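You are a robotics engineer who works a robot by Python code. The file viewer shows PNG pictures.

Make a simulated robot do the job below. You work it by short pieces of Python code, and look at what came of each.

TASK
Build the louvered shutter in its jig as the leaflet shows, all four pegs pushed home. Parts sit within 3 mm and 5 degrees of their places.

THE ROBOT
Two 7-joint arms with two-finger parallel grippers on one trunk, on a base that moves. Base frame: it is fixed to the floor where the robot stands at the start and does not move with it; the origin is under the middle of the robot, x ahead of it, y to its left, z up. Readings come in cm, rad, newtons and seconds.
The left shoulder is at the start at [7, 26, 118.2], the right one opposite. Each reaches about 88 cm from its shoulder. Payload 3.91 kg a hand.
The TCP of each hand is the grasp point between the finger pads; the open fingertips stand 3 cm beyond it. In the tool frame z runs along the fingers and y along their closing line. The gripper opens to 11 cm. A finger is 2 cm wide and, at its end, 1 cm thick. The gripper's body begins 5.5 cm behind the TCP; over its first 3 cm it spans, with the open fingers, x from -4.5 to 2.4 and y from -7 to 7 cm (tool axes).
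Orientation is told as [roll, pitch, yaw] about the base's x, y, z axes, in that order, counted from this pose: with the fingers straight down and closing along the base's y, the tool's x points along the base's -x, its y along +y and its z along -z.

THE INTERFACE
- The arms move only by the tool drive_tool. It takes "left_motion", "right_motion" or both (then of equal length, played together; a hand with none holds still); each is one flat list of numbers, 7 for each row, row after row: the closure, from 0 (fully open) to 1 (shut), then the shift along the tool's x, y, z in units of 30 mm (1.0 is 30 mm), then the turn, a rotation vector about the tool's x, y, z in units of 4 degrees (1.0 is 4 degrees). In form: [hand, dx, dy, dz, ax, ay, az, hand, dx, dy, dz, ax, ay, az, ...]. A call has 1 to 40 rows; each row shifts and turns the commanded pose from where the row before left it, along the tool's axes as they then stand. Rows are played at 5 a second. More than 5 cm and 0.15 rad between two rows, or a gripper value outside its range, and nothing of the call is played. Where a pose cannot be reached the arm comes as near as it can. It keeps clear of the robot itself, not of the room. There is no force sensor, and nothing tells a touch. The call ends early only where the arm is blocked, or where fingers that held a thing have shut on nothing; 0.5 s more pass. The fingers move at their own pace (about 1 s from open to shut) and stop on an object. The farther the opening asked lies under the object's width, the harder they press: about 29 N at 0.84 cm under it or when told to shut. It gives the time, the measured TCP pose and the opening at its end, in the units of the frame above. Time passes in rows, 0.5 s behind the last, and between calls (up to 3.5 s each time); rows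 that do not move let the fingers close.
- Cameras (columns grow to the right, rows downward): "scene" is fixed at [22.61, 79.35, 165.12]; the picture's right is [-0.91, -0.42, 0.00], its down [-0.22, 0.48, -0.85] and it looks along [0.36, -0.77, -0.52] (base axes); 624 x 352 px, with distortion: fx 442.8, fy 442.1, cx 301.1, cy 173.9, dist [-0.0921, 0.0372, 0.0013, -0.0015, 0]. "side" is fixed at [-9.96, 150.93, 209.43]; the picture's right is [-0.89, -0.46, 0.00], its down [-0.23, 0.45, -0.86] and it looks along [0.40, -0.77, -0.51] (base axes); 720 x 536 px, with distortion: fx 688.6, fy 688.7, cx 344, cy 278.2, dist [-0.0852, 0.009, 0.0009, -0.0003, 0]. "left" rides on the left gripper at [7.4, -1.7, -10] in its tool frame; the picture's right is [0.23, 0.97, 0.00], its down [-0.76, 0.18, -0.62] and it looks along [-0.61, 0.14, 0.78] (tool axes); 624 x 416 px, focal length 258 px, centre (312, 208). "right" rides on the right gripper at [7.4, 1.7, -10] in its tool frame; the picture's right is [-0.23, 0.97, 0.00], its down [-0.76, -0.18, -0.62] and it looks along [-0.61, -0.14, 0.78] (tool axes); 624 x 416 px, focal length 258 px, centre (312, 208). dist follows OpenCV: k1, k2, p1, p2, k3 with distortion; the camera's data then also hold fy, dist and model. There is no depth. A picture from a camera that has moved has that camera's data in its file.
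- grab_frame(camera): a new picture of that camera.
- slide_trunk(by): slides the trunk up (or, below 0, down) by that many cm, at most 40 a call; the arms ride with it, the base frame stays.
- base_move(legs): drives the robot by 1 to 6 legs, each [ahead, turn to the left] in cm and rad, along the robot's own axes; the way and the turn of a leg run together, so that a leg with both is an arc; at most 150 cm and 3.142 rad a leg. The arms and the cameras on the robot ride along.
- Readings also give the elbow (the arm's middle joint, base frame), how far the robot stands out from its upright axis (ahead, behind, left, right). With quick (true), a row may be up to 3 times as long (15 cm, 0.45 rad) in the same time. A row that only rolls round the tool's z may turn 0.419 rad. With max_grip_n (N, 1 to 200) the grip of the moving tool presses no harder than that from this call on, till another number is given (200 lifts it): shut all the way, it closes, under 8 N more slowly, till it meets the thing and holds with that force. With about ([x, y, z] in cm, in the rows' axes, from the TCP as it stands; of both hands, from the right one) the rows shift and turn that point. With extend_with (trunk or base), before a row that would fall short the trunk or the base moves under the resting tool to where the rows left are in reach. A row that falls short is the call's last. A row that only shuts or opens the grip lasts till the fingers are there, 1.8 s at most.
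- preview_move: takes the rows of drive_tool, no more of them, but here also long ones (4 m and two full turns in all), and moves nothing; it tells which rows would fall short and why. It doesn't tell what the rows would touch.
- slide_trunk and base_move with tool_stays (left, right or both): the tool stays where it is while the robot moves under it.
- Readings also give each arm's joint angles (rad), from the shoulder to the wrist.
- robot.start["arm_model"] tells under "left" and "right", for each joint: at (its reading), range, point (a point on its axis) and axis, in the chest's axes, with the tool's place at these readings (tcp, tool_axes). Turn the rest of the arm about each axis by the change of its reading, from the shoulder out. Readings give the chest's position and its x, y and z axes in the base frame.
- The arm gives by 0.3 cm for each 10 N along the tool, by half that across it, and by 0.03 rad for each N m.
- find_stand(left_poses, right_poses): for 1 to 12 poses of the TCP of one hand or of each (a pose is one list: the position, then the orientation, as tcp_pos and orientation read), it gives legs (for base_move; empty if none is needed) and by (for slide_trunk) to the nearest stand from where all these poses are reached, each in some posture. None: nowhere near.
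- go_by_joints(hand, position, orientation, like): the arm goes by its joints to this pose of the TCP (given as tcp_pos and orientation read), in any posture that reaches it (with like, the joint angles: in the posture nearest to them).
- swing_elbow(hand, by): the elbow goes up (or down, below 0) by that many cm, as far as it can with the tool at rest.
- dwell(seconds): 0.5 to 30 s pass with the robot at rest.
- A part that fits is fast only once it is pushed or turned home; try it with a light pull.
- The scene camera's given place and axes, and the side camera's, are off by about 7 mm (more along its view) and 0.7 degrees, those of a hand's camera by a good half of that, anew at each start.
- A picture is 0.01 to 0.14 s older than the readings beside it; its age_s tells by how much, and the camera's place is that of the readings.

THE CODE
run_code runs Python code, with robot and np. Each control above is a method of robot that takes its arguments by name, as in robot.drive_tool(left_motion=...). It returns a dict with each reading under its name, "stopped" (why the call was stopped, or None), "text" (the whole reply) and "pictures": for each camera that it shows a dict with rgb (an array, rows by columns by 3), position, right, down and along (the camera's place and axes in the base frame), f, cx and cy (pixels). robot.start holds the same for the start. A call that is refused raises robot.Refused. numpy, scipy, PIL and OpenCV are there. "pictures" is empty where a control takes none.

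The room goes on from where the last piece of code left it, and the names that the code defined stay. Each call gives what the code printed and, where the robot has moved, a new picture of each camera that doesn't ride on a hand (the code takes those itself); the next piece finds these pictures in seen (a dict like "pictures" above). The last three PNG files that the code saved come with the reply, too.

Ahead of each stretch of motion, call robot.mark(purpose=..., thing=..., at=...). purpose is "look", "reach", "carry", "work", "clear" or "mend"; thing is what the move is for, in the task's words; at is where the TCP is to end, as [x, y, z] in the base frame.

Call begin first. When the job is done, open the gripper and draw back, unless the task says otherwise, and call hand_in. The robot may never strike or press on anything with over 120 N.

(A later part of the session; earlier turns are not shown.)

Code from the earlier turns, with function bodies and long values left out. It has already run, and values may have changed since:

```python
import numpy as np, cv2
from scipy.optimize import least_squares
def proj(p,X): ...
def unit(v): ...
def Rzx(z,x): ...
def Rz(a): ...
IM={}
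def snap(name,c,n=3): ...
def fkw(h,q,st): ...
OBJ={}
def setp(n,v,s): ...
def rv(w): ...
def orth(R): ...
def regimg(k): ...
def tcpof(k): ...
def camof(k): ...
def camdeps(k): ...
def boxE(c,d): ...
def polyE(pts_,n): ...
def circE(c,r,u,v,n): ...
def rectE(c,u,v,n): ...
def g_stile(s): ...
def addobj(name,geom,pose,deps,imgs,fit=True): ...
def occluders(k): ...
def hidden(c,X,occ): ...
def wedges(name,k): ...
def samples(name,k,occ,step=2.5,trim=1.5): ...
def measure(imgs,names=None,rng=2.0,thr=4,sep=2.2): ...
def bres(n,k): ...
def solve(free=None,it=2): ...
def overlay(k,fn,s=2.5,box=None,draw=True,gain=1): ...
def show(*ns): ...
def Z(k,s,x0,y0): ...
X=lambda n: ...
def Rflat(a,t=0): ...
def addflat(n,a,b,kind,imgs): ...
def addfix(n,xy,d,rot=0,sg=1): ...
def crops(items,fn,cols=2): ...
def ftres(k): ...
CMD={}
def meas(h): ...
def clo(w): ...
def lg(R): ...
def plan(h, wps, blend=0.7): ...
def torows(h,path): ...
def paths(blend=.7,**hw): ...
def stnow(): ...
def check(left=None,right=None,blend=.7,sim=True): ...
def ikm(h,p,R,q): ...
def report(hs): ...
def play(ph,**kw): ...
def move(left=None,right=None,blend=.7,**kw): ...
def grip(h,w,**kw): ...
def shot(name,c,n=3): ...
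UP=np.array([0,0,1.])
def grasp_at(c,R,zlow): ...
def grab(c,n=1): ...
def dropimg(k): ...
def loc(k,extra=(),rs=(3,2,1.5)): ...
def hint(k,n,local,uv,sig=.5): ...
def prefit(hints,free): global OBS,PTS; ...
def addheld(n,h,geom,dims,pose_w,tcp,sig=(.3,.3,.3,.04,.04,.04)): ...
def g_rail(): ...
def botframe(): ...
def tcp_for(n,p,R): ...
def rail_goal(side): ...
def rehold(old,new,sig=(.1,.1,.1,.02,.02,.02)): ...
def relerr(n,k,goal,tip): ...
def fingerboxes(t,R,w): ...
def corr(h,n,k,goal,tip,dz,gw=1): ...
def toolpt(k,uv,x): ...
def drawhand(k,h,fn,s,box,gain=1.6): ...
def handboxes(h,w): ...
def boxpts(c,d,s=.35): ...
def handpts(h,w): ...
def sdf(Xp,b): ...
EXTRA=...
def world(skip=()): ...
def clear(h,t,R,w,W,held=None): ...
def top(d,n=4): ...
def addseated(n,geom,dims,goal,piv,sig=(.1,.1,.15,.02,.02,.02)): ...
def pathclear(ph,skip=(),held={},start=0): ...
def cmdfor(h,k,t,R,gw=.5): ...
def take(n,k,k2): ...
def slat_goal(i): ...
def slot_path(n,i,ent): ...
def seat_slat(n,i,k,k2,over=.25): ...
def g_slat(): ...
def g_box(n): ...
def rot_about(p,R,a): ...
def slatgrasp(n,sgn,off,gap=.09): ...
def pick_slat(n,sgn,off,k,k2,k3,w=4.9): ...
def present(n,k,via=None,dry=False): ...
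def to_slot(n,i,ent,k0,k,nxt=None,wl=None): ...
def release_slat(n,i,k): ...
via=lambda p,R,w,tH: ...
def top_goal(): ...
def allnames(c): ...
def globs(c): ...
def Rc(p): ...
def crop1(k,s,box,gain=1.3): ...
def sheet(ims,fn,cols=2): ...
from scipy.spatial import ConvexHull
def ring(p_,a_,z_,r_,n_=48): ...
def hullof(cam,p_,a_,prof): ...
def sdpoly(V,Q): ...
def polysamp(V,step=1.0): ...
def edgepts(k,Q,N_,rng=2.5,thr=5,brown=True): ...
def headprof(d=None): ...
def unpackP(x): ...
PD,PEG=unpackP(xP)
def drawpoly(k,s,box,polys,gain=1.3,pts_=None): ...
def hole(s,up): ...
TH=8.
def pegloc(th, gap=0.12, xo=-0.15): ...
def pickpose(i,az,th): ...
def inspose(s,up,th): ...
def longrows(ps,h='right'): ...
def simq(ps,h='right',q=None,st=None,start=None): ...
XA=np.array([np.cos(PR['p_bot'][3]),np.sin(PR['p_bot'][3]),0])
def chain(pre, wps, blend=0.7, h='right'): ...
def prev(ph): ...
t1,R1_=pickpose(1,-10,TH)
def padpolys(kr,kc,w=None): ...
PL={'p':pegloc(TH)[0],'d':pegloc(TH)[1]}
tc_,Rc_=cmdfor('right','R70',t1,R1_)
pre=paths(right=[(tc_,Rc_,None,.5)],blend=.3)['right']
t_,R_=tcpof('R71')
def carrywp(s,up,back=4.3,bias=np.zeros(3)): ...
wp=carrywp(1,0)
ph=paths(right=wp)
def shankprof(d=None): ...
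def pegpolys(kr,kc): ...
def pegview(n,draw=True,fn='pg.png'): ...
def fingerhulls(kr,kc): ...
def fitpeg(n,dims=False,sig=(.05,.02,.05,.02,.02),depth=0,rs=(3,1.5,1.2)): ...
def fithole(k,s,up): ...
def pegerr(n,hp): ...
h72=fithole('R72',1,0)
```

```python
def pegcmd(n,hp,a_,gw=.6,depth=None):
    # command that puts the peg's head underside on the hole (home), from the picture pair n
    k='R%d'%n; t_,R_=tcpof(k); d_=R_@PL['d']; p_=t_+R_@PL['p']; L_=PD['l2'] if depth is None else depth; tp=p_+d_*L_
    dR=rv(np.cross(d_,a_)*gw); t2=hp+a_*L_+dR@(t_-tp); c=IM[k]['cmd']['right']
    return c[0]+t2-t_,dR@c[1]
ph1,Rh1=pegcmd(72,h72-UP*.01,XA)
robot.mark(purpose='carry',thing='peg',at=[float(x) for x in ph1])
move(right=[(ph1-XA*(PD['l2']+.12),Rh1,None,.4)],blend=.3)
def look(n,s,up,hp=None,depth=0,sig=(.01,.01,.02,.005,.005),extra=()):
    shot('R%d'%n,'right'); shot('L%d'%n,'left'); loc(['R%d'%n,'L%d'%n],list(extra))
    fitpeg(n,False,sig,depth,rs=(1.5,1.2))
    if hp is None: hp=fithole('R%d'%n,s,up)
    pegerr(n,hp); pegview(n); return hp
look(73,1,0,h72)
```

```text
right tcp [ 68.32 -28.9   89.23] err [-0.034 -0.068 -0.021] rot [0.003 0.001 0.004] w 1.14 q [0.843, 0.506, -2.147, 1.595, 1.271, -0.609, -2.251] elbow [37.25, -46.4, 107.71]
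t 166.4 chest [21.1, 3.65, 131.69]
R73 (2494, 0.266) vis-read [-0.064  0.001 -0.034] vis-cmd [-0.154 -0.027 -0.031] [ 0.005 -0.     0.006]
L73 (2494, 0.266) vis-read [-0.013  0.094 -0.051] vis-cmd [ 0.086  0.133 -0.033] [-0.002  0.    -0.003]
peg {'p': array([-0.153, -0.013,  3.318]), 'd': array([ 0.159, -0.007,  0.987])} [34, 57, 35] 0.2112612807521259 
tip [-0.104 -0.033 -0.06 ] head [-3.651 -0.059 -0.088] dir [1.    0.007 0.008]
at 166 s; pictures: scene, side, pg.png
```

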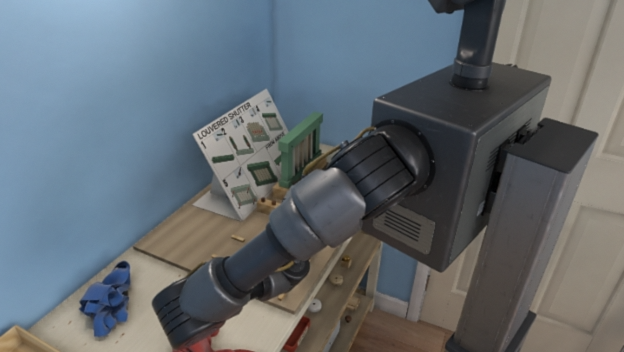

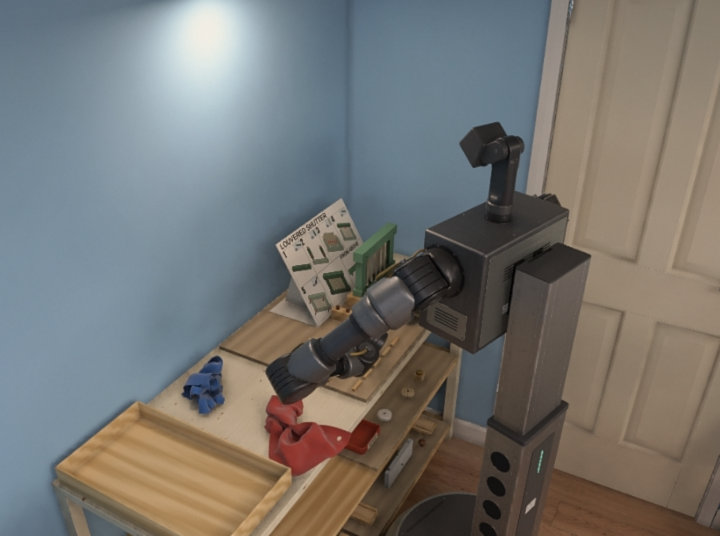

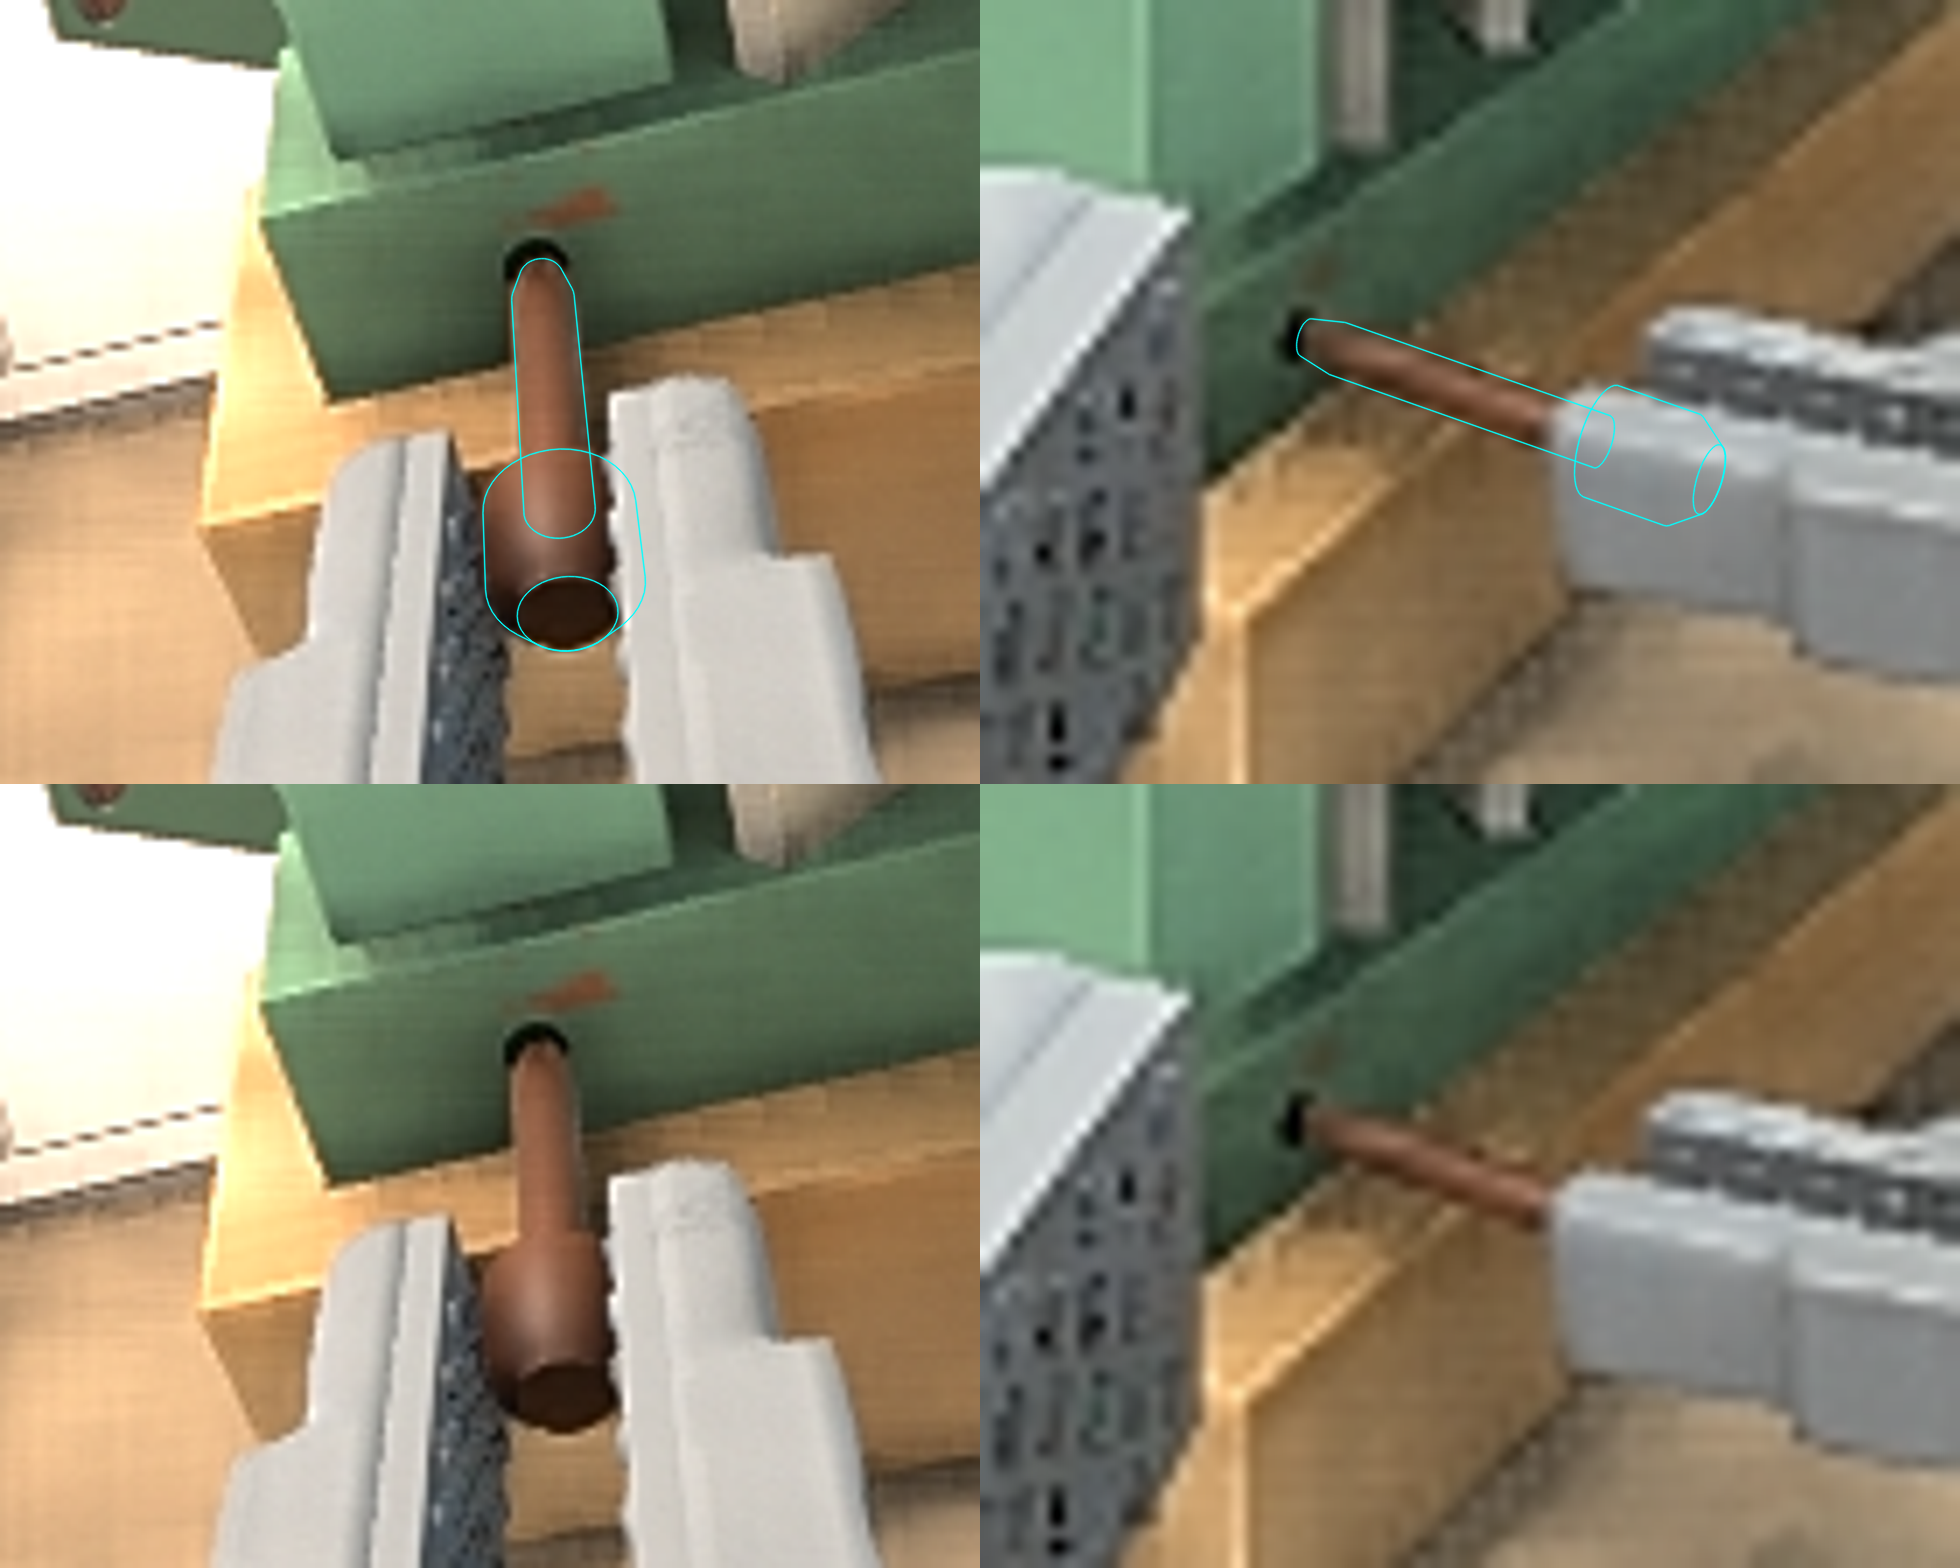

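```python
ph1,Rh1=pegcmd(73,h72-UP*.015,XA,.5)
robot.mark(purpose='work',thing='peg',at=[float(x) for x in ph1])
move(right=[(ph1-XA*(PD['l2']+.05),Rh1,None,.1),(ph1-XA*(PD['l2']-.4),Rh1,None,.22),(ph1-XA*2.5,Rh1,None,.35)],blend=.2)
look(74,1,0,h72,depth=1.1)
```

```text
right tcp [ 69.49 -28.78  89.29] err [-0.019  0.03  -0.032] rot [ 0.002 -0.004 -0.006] w 1.14 q [0.775, 0.517, -1.988, 1.573, 1.162, -0.564, -2.274] elbow [36.22, -45.94, 106.26]
t 168.1 chest [21.01, 3.63, 131.83]
R74 (2385, 0.304) vis-read [-0.02   0.019 -0.13 ] vis-cmd [-0.069  0.055 -0.139] [ 0.004 -0.006 -0.   ]
L74 (2385, 0.304) vis-read [-0.004  0.096 -0.055] vis-cmd [ 0.092  0.135 -0.047] [-0.002  0.    -0.003]
peg {'p': array([-0.157, -0.014,  3.321]), 'd': array([ 0.158, -0.005,  0.987])} [33, 20, 16] 0.20742977645635108 
tip [ 1.137  0.035 -0.091] head [-2.41   0.052 -0.124] dir [ 1.    -0.005  0.009]
at 168 s; pictures: scene, side, pg.png
```

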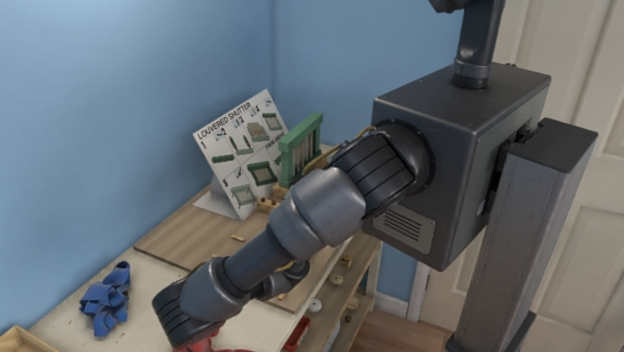

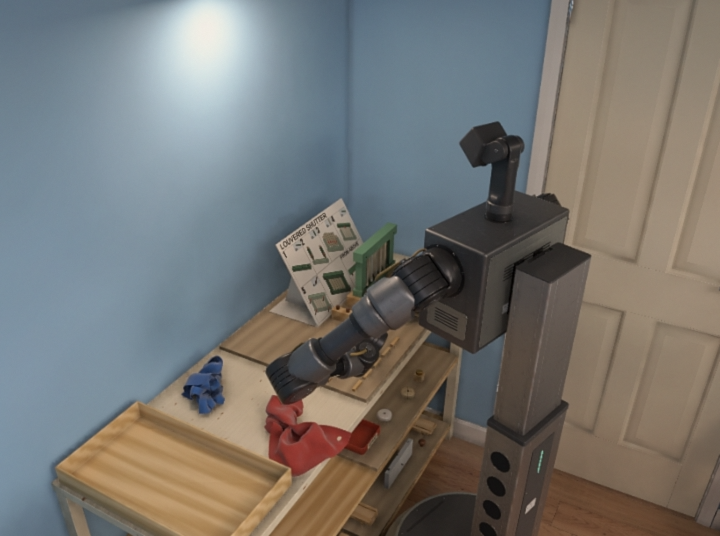

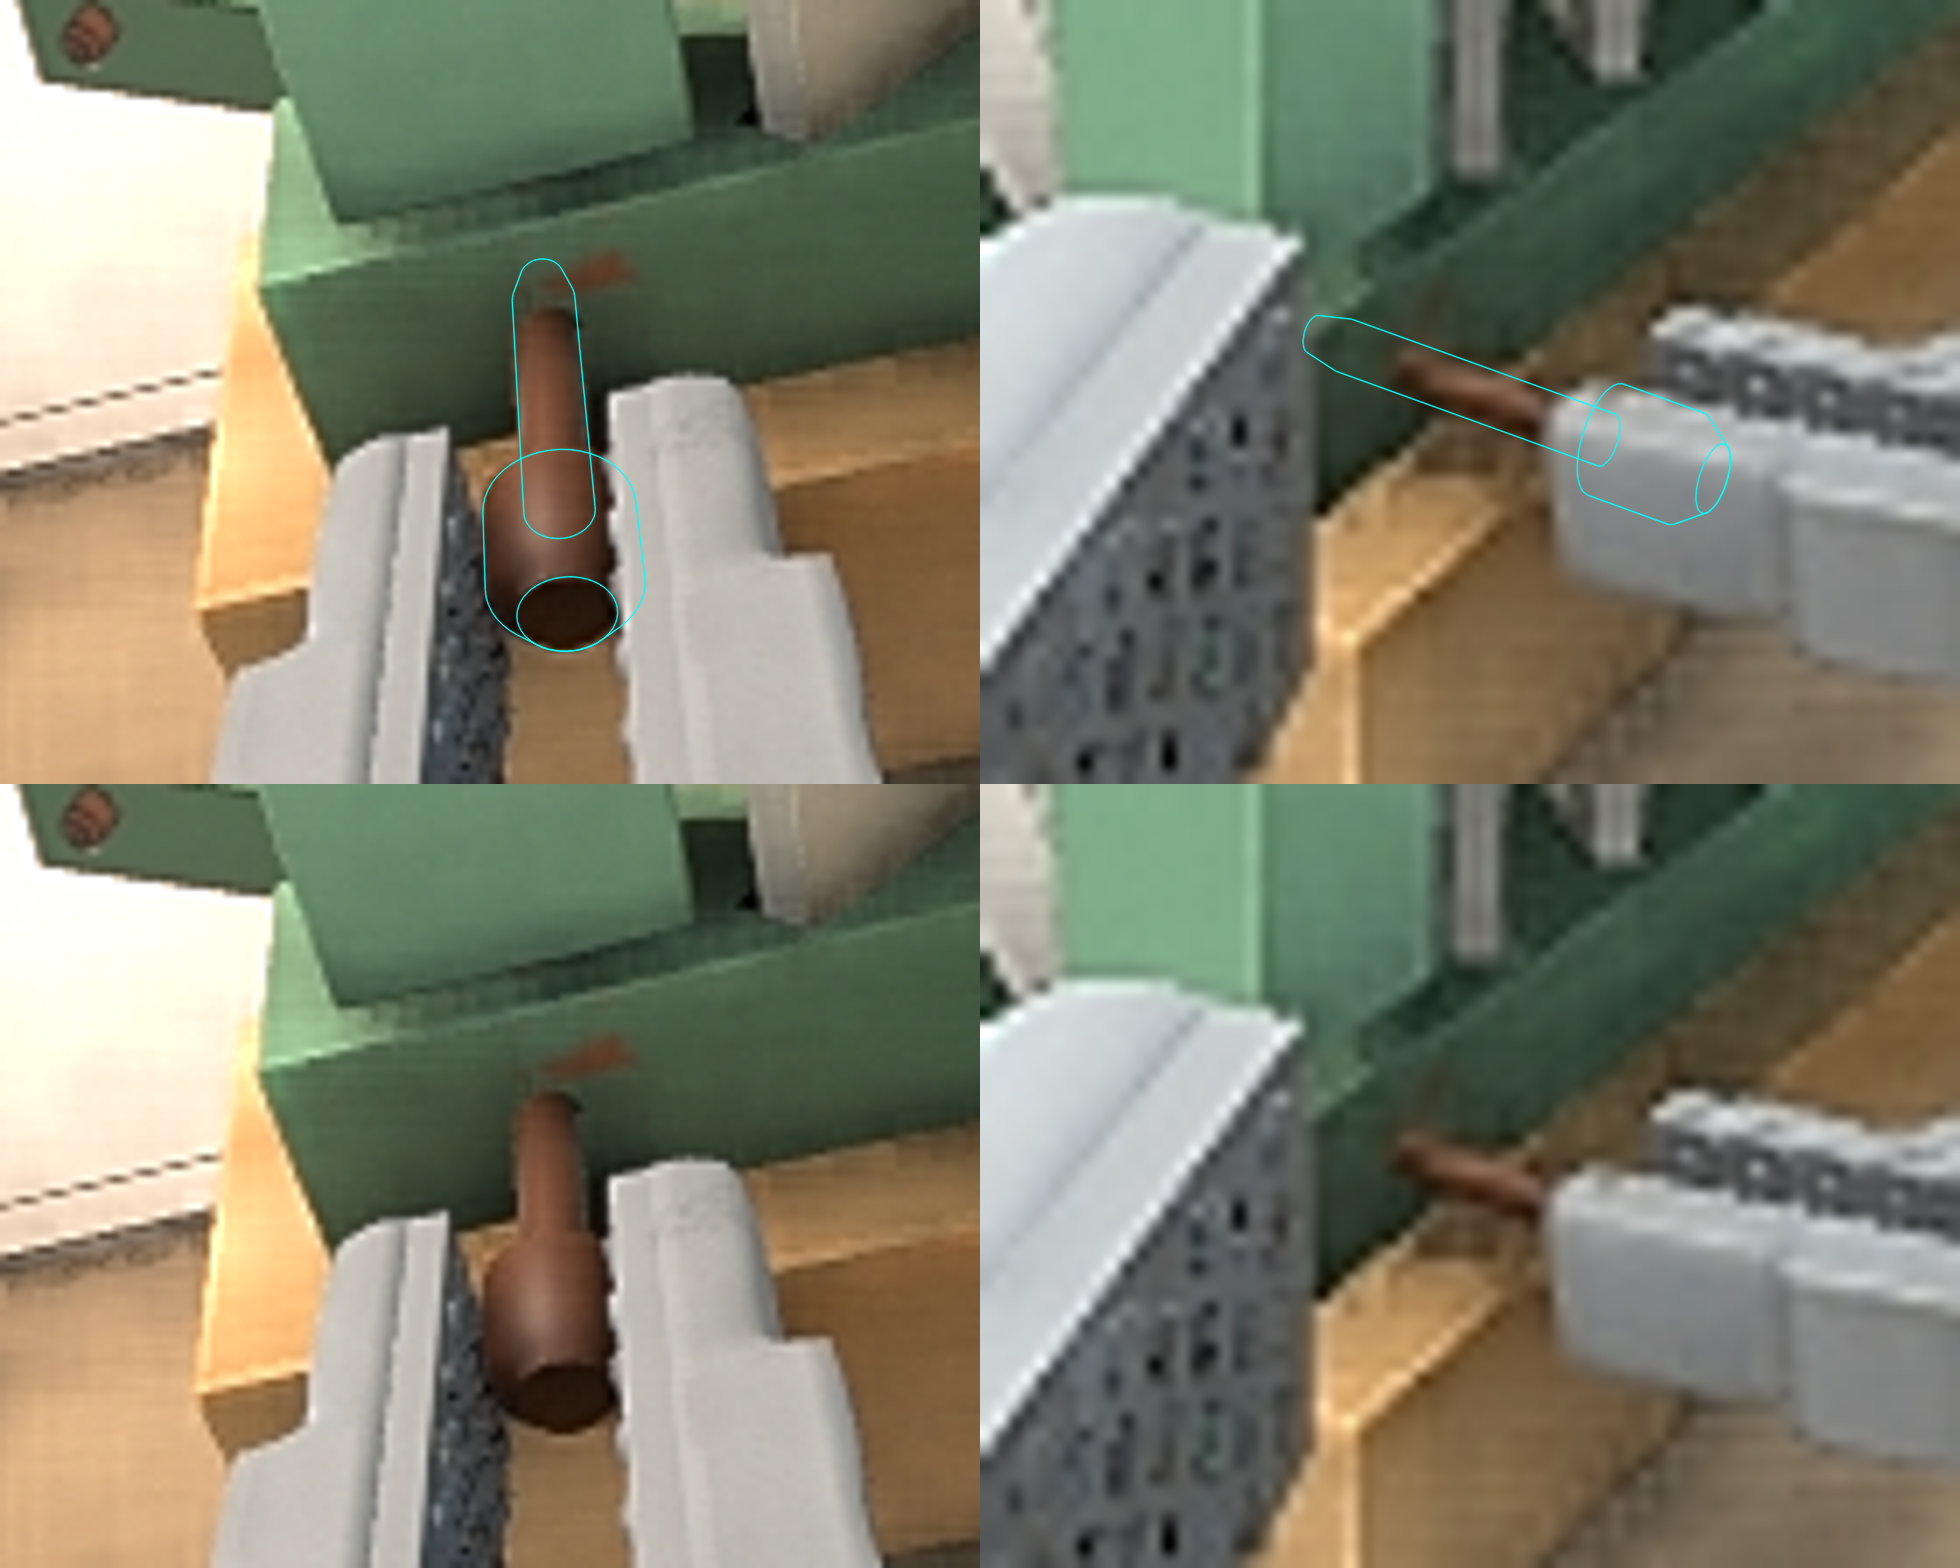

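```python
ph1=ph1+np.array([0,-.02,.03])
move(right=[(ph1-XA*.05,Rh1,None,.45)],blend=.2)
def look2(n,hp,extra=()):
    shot('R%d'%n,'right'); shot('L%d'%n,'left'); loc(['R%d'%n,'L%d'%n],list(extra))
    k='R%d'%n; c=camof(k); t_,R_=tcpof(k); Y_=np.cross(UP,XA)
    # head's end face, in the hand (slip) and on the hole's axis (gap)
    f_=lambda x:hullof(c,t_+R_@(PL['p']+PL['d']*x[0]+[0,x[1],0]),-R_@PL['d'],headprof()[2:]); x=np.zeros(2)
    for rg in (3,1.5,1.2):
        Q,N_=polysamp(f_(x),.7); ok=sdpoly(fingerhulls(k,k)[3],Q)>1
        M,_,_=edgepts(k,Q[ok],N_[ok],rng=rg,thr=2.5,brown=False)
        x=least_squares(lambda x:sdpoly(f_(x),M),x+1e-4,loss='soft_l1',f_scale=.3).x
    y=least_squares(lambda y:sdpoly(hullof(c,hp+XA*y[0]+Y_*y[1],-XA,headprof()[2:]),M),[1e-3,1e-3],loss='soft_l1',f_scale=.3).x
    print('slip in hand',x,' on axis: head at',y); pegerr(n,hp); pegview(n)
look2(75,h72)
```

```text
right tcp [ 71.95 -28.94  89.36] err [-0.008 -0.035  0.008] rot [ 0.002 -0.004 -0.002] w 1.14 q [0.801, 0.496, -1.963, 1.51, 1.084, -0.564, -2.203] elbow [36.96, -45.77, 106.77]
t 169.9 chest [21.01, 3.64, 131.82]
R75 (2265, 0.285) vis-read [-0.09  -0.065 -0.076] vis-cmd [-0.099  0.001 -0.089] [ 0.005 -0.003  0.001]
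L75 (2265, 0.285) vis-read [-0.037  0.086 -0.073] vis-cmd [ 0.062  0.14  -0.059] [-0.002 -0.001 -0.003]
slip in hand [ 0.006 -0.001]  on axis: head at [-0.05  -0.025]
tip [ 3.557 -0.034 -0.027] head [ 0.01  -0.019 -0.051] dir [ 1.    -0.004  0.007]
at 170 s; pictures: scene, side, pg.png
```

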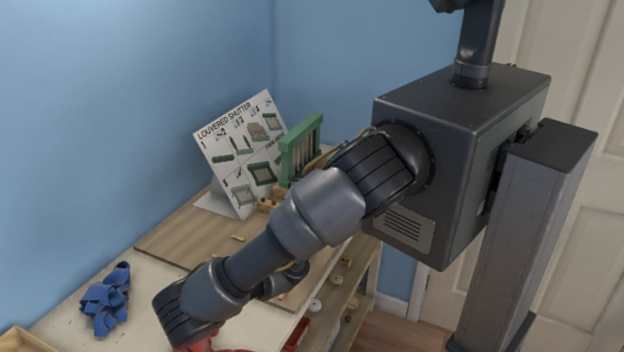

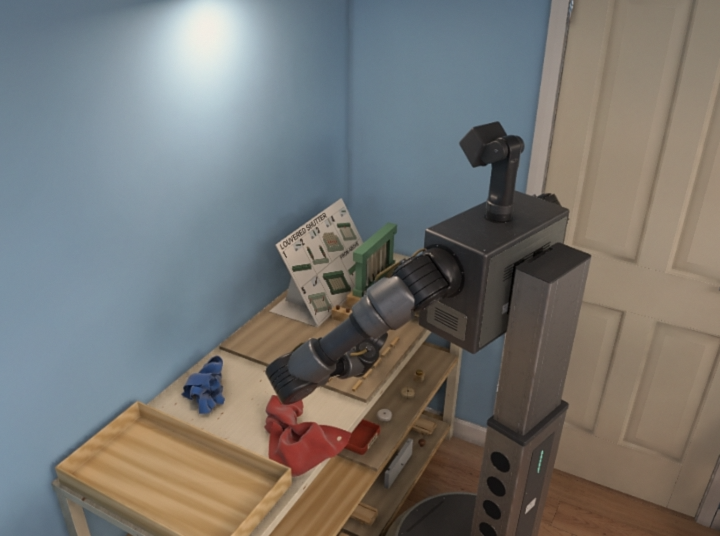

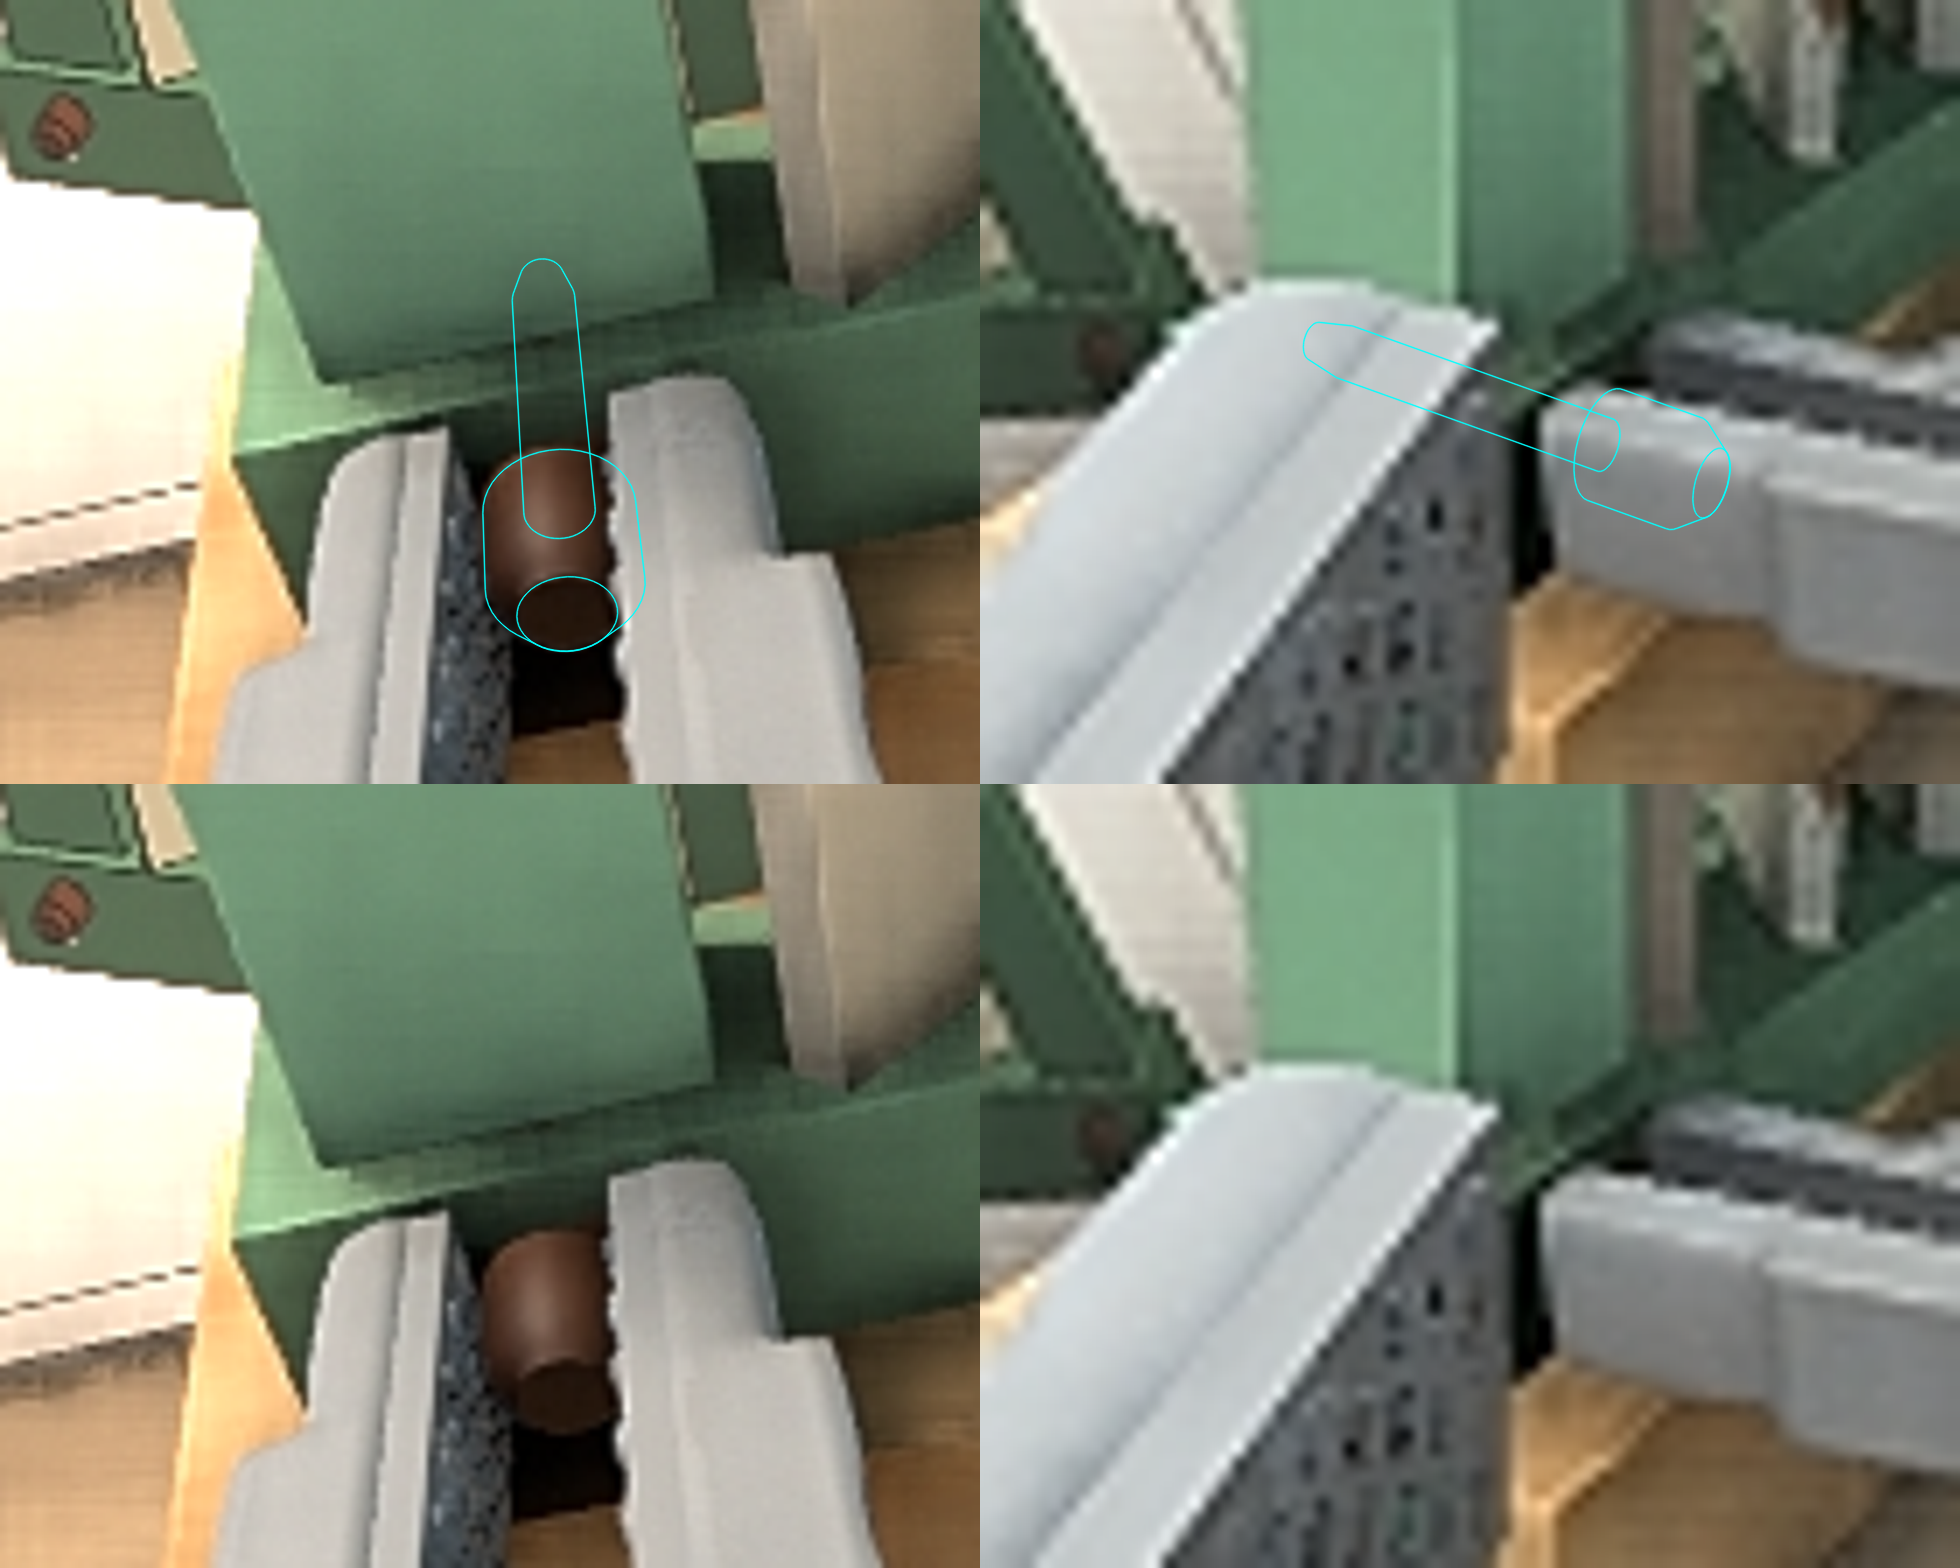

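```python
robot.mark(purpose='work',thing='peg',at=[float(x) for x in ph1])
move(right=[(ph1+XA*.45,Rh1,None,.3)],blend=.2)
look2(76,h72)
```

```text
right tcp [ 72.04 -28.96  89.27] err [-0.417 -0.039 -0.082] rot [ 0.004 -0.004 -0.001] w 1.14 q [0.801, 0.492, -1.96, 1.503, 1.077, -0.567, -2.197] elbow [37.36, -45.11, 106.82]
t 170.7 chest [20.85, 3.64, 131.8]
R76 (2228, 0.276) vis-read [-0.146 -0.026 -0.058] vis-cmd [-0.533  0.029 -0.1  ] [ 0.005 -0.005 -0.002]
L76 (2228, 0.276) vis-read [-0.016  0.104 -0.069] vis-cmd [-0.088  0.097  0.005] [-0.001 -0.002 -0.003]
slip in hand [0.005 0.001]  on axis: head at [ 0.006 -0.019]
tip [ 3.624 -0.038 -0.03 ] head [ 0.076 -0.014 -0.058] dir [ 1.    -0.007  0.008]
at 171 s; pictures: scene, side, pg.png
```

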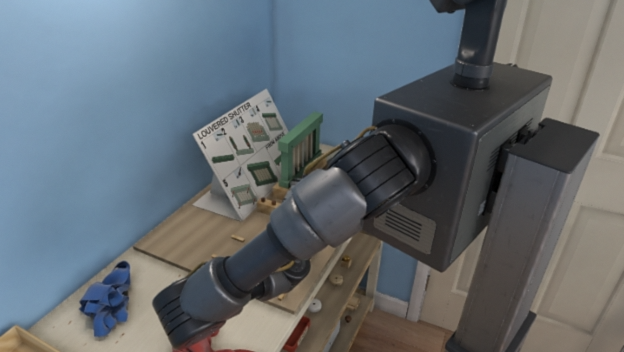

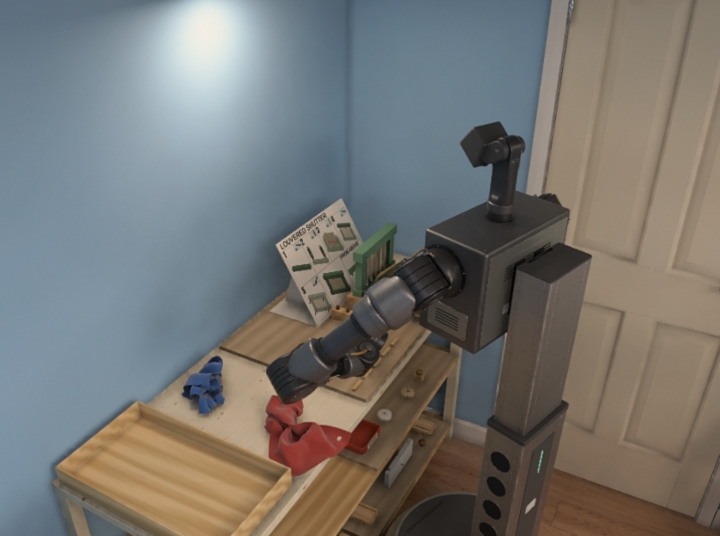

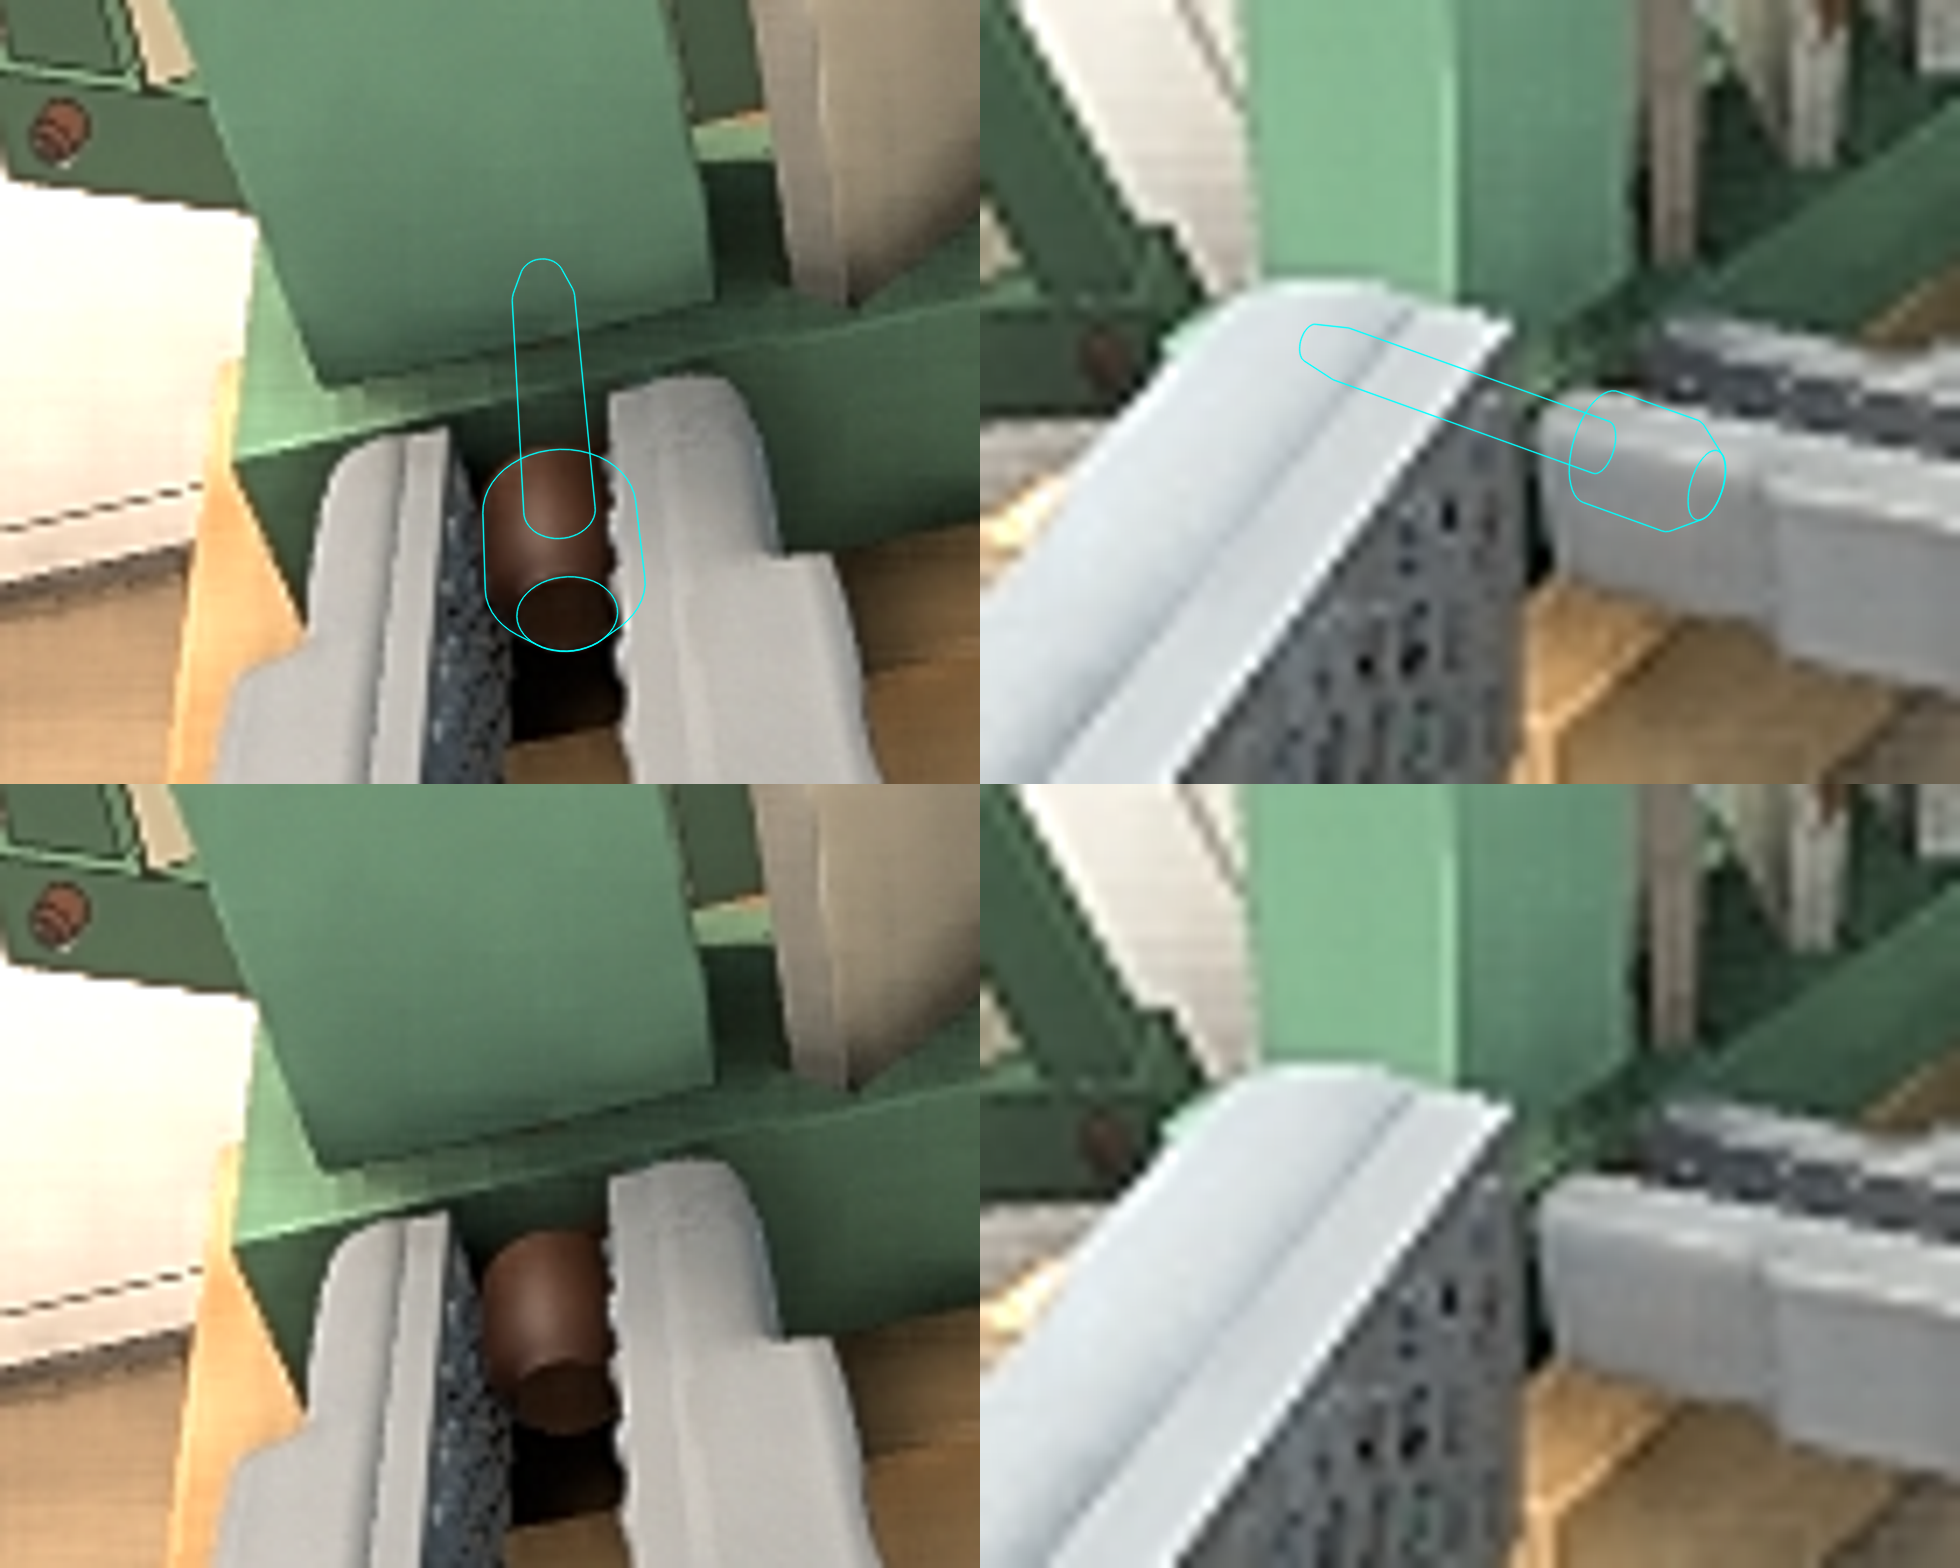

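```python
robot.mark(purpose='work',thing='peg',at=[float(x) for x in ph1])
move(right=[(ph1-XA*.25,Rh1,None,.35)],blend=.2)
look2(77,h72)
```

```text
right tcp [ 71.86 -28.95  89.36] err [ 0.102 -0.051  0.008] rot [ 0.002 -0.005 -0.003] w 1.14 q [0.798, 0.497, -1.96, 1.513, 1.087, -0.565, -2.211] elbow [37.08, -45.62, 106.75]
t 171.6 chest [21.0, 3.61, 131.78]
R77 (2268, 0.272) vis-read [-0.109  0.008 -0.036] vis-cmd [-0.056  0.018 -0.099] [ 0.003 -0.005 -0.001]
L77 (2268, 0.272) vis-read [-0.08  -0.009 -0.055] vis-cmd [ 0.076  0.153 -0.03 ] [-0.001 -0.    -0.003]
slip in hand [ 0.008 -0.   ]  on axis: head at [-0.212 -0.012]
tip [ 3.401 -0.025 -0.024] head [-0.146 -0.006 -0.055] dir [ 1.    -0.005  0.009]
at 172 s; pictures: scene, side, pg.png
```

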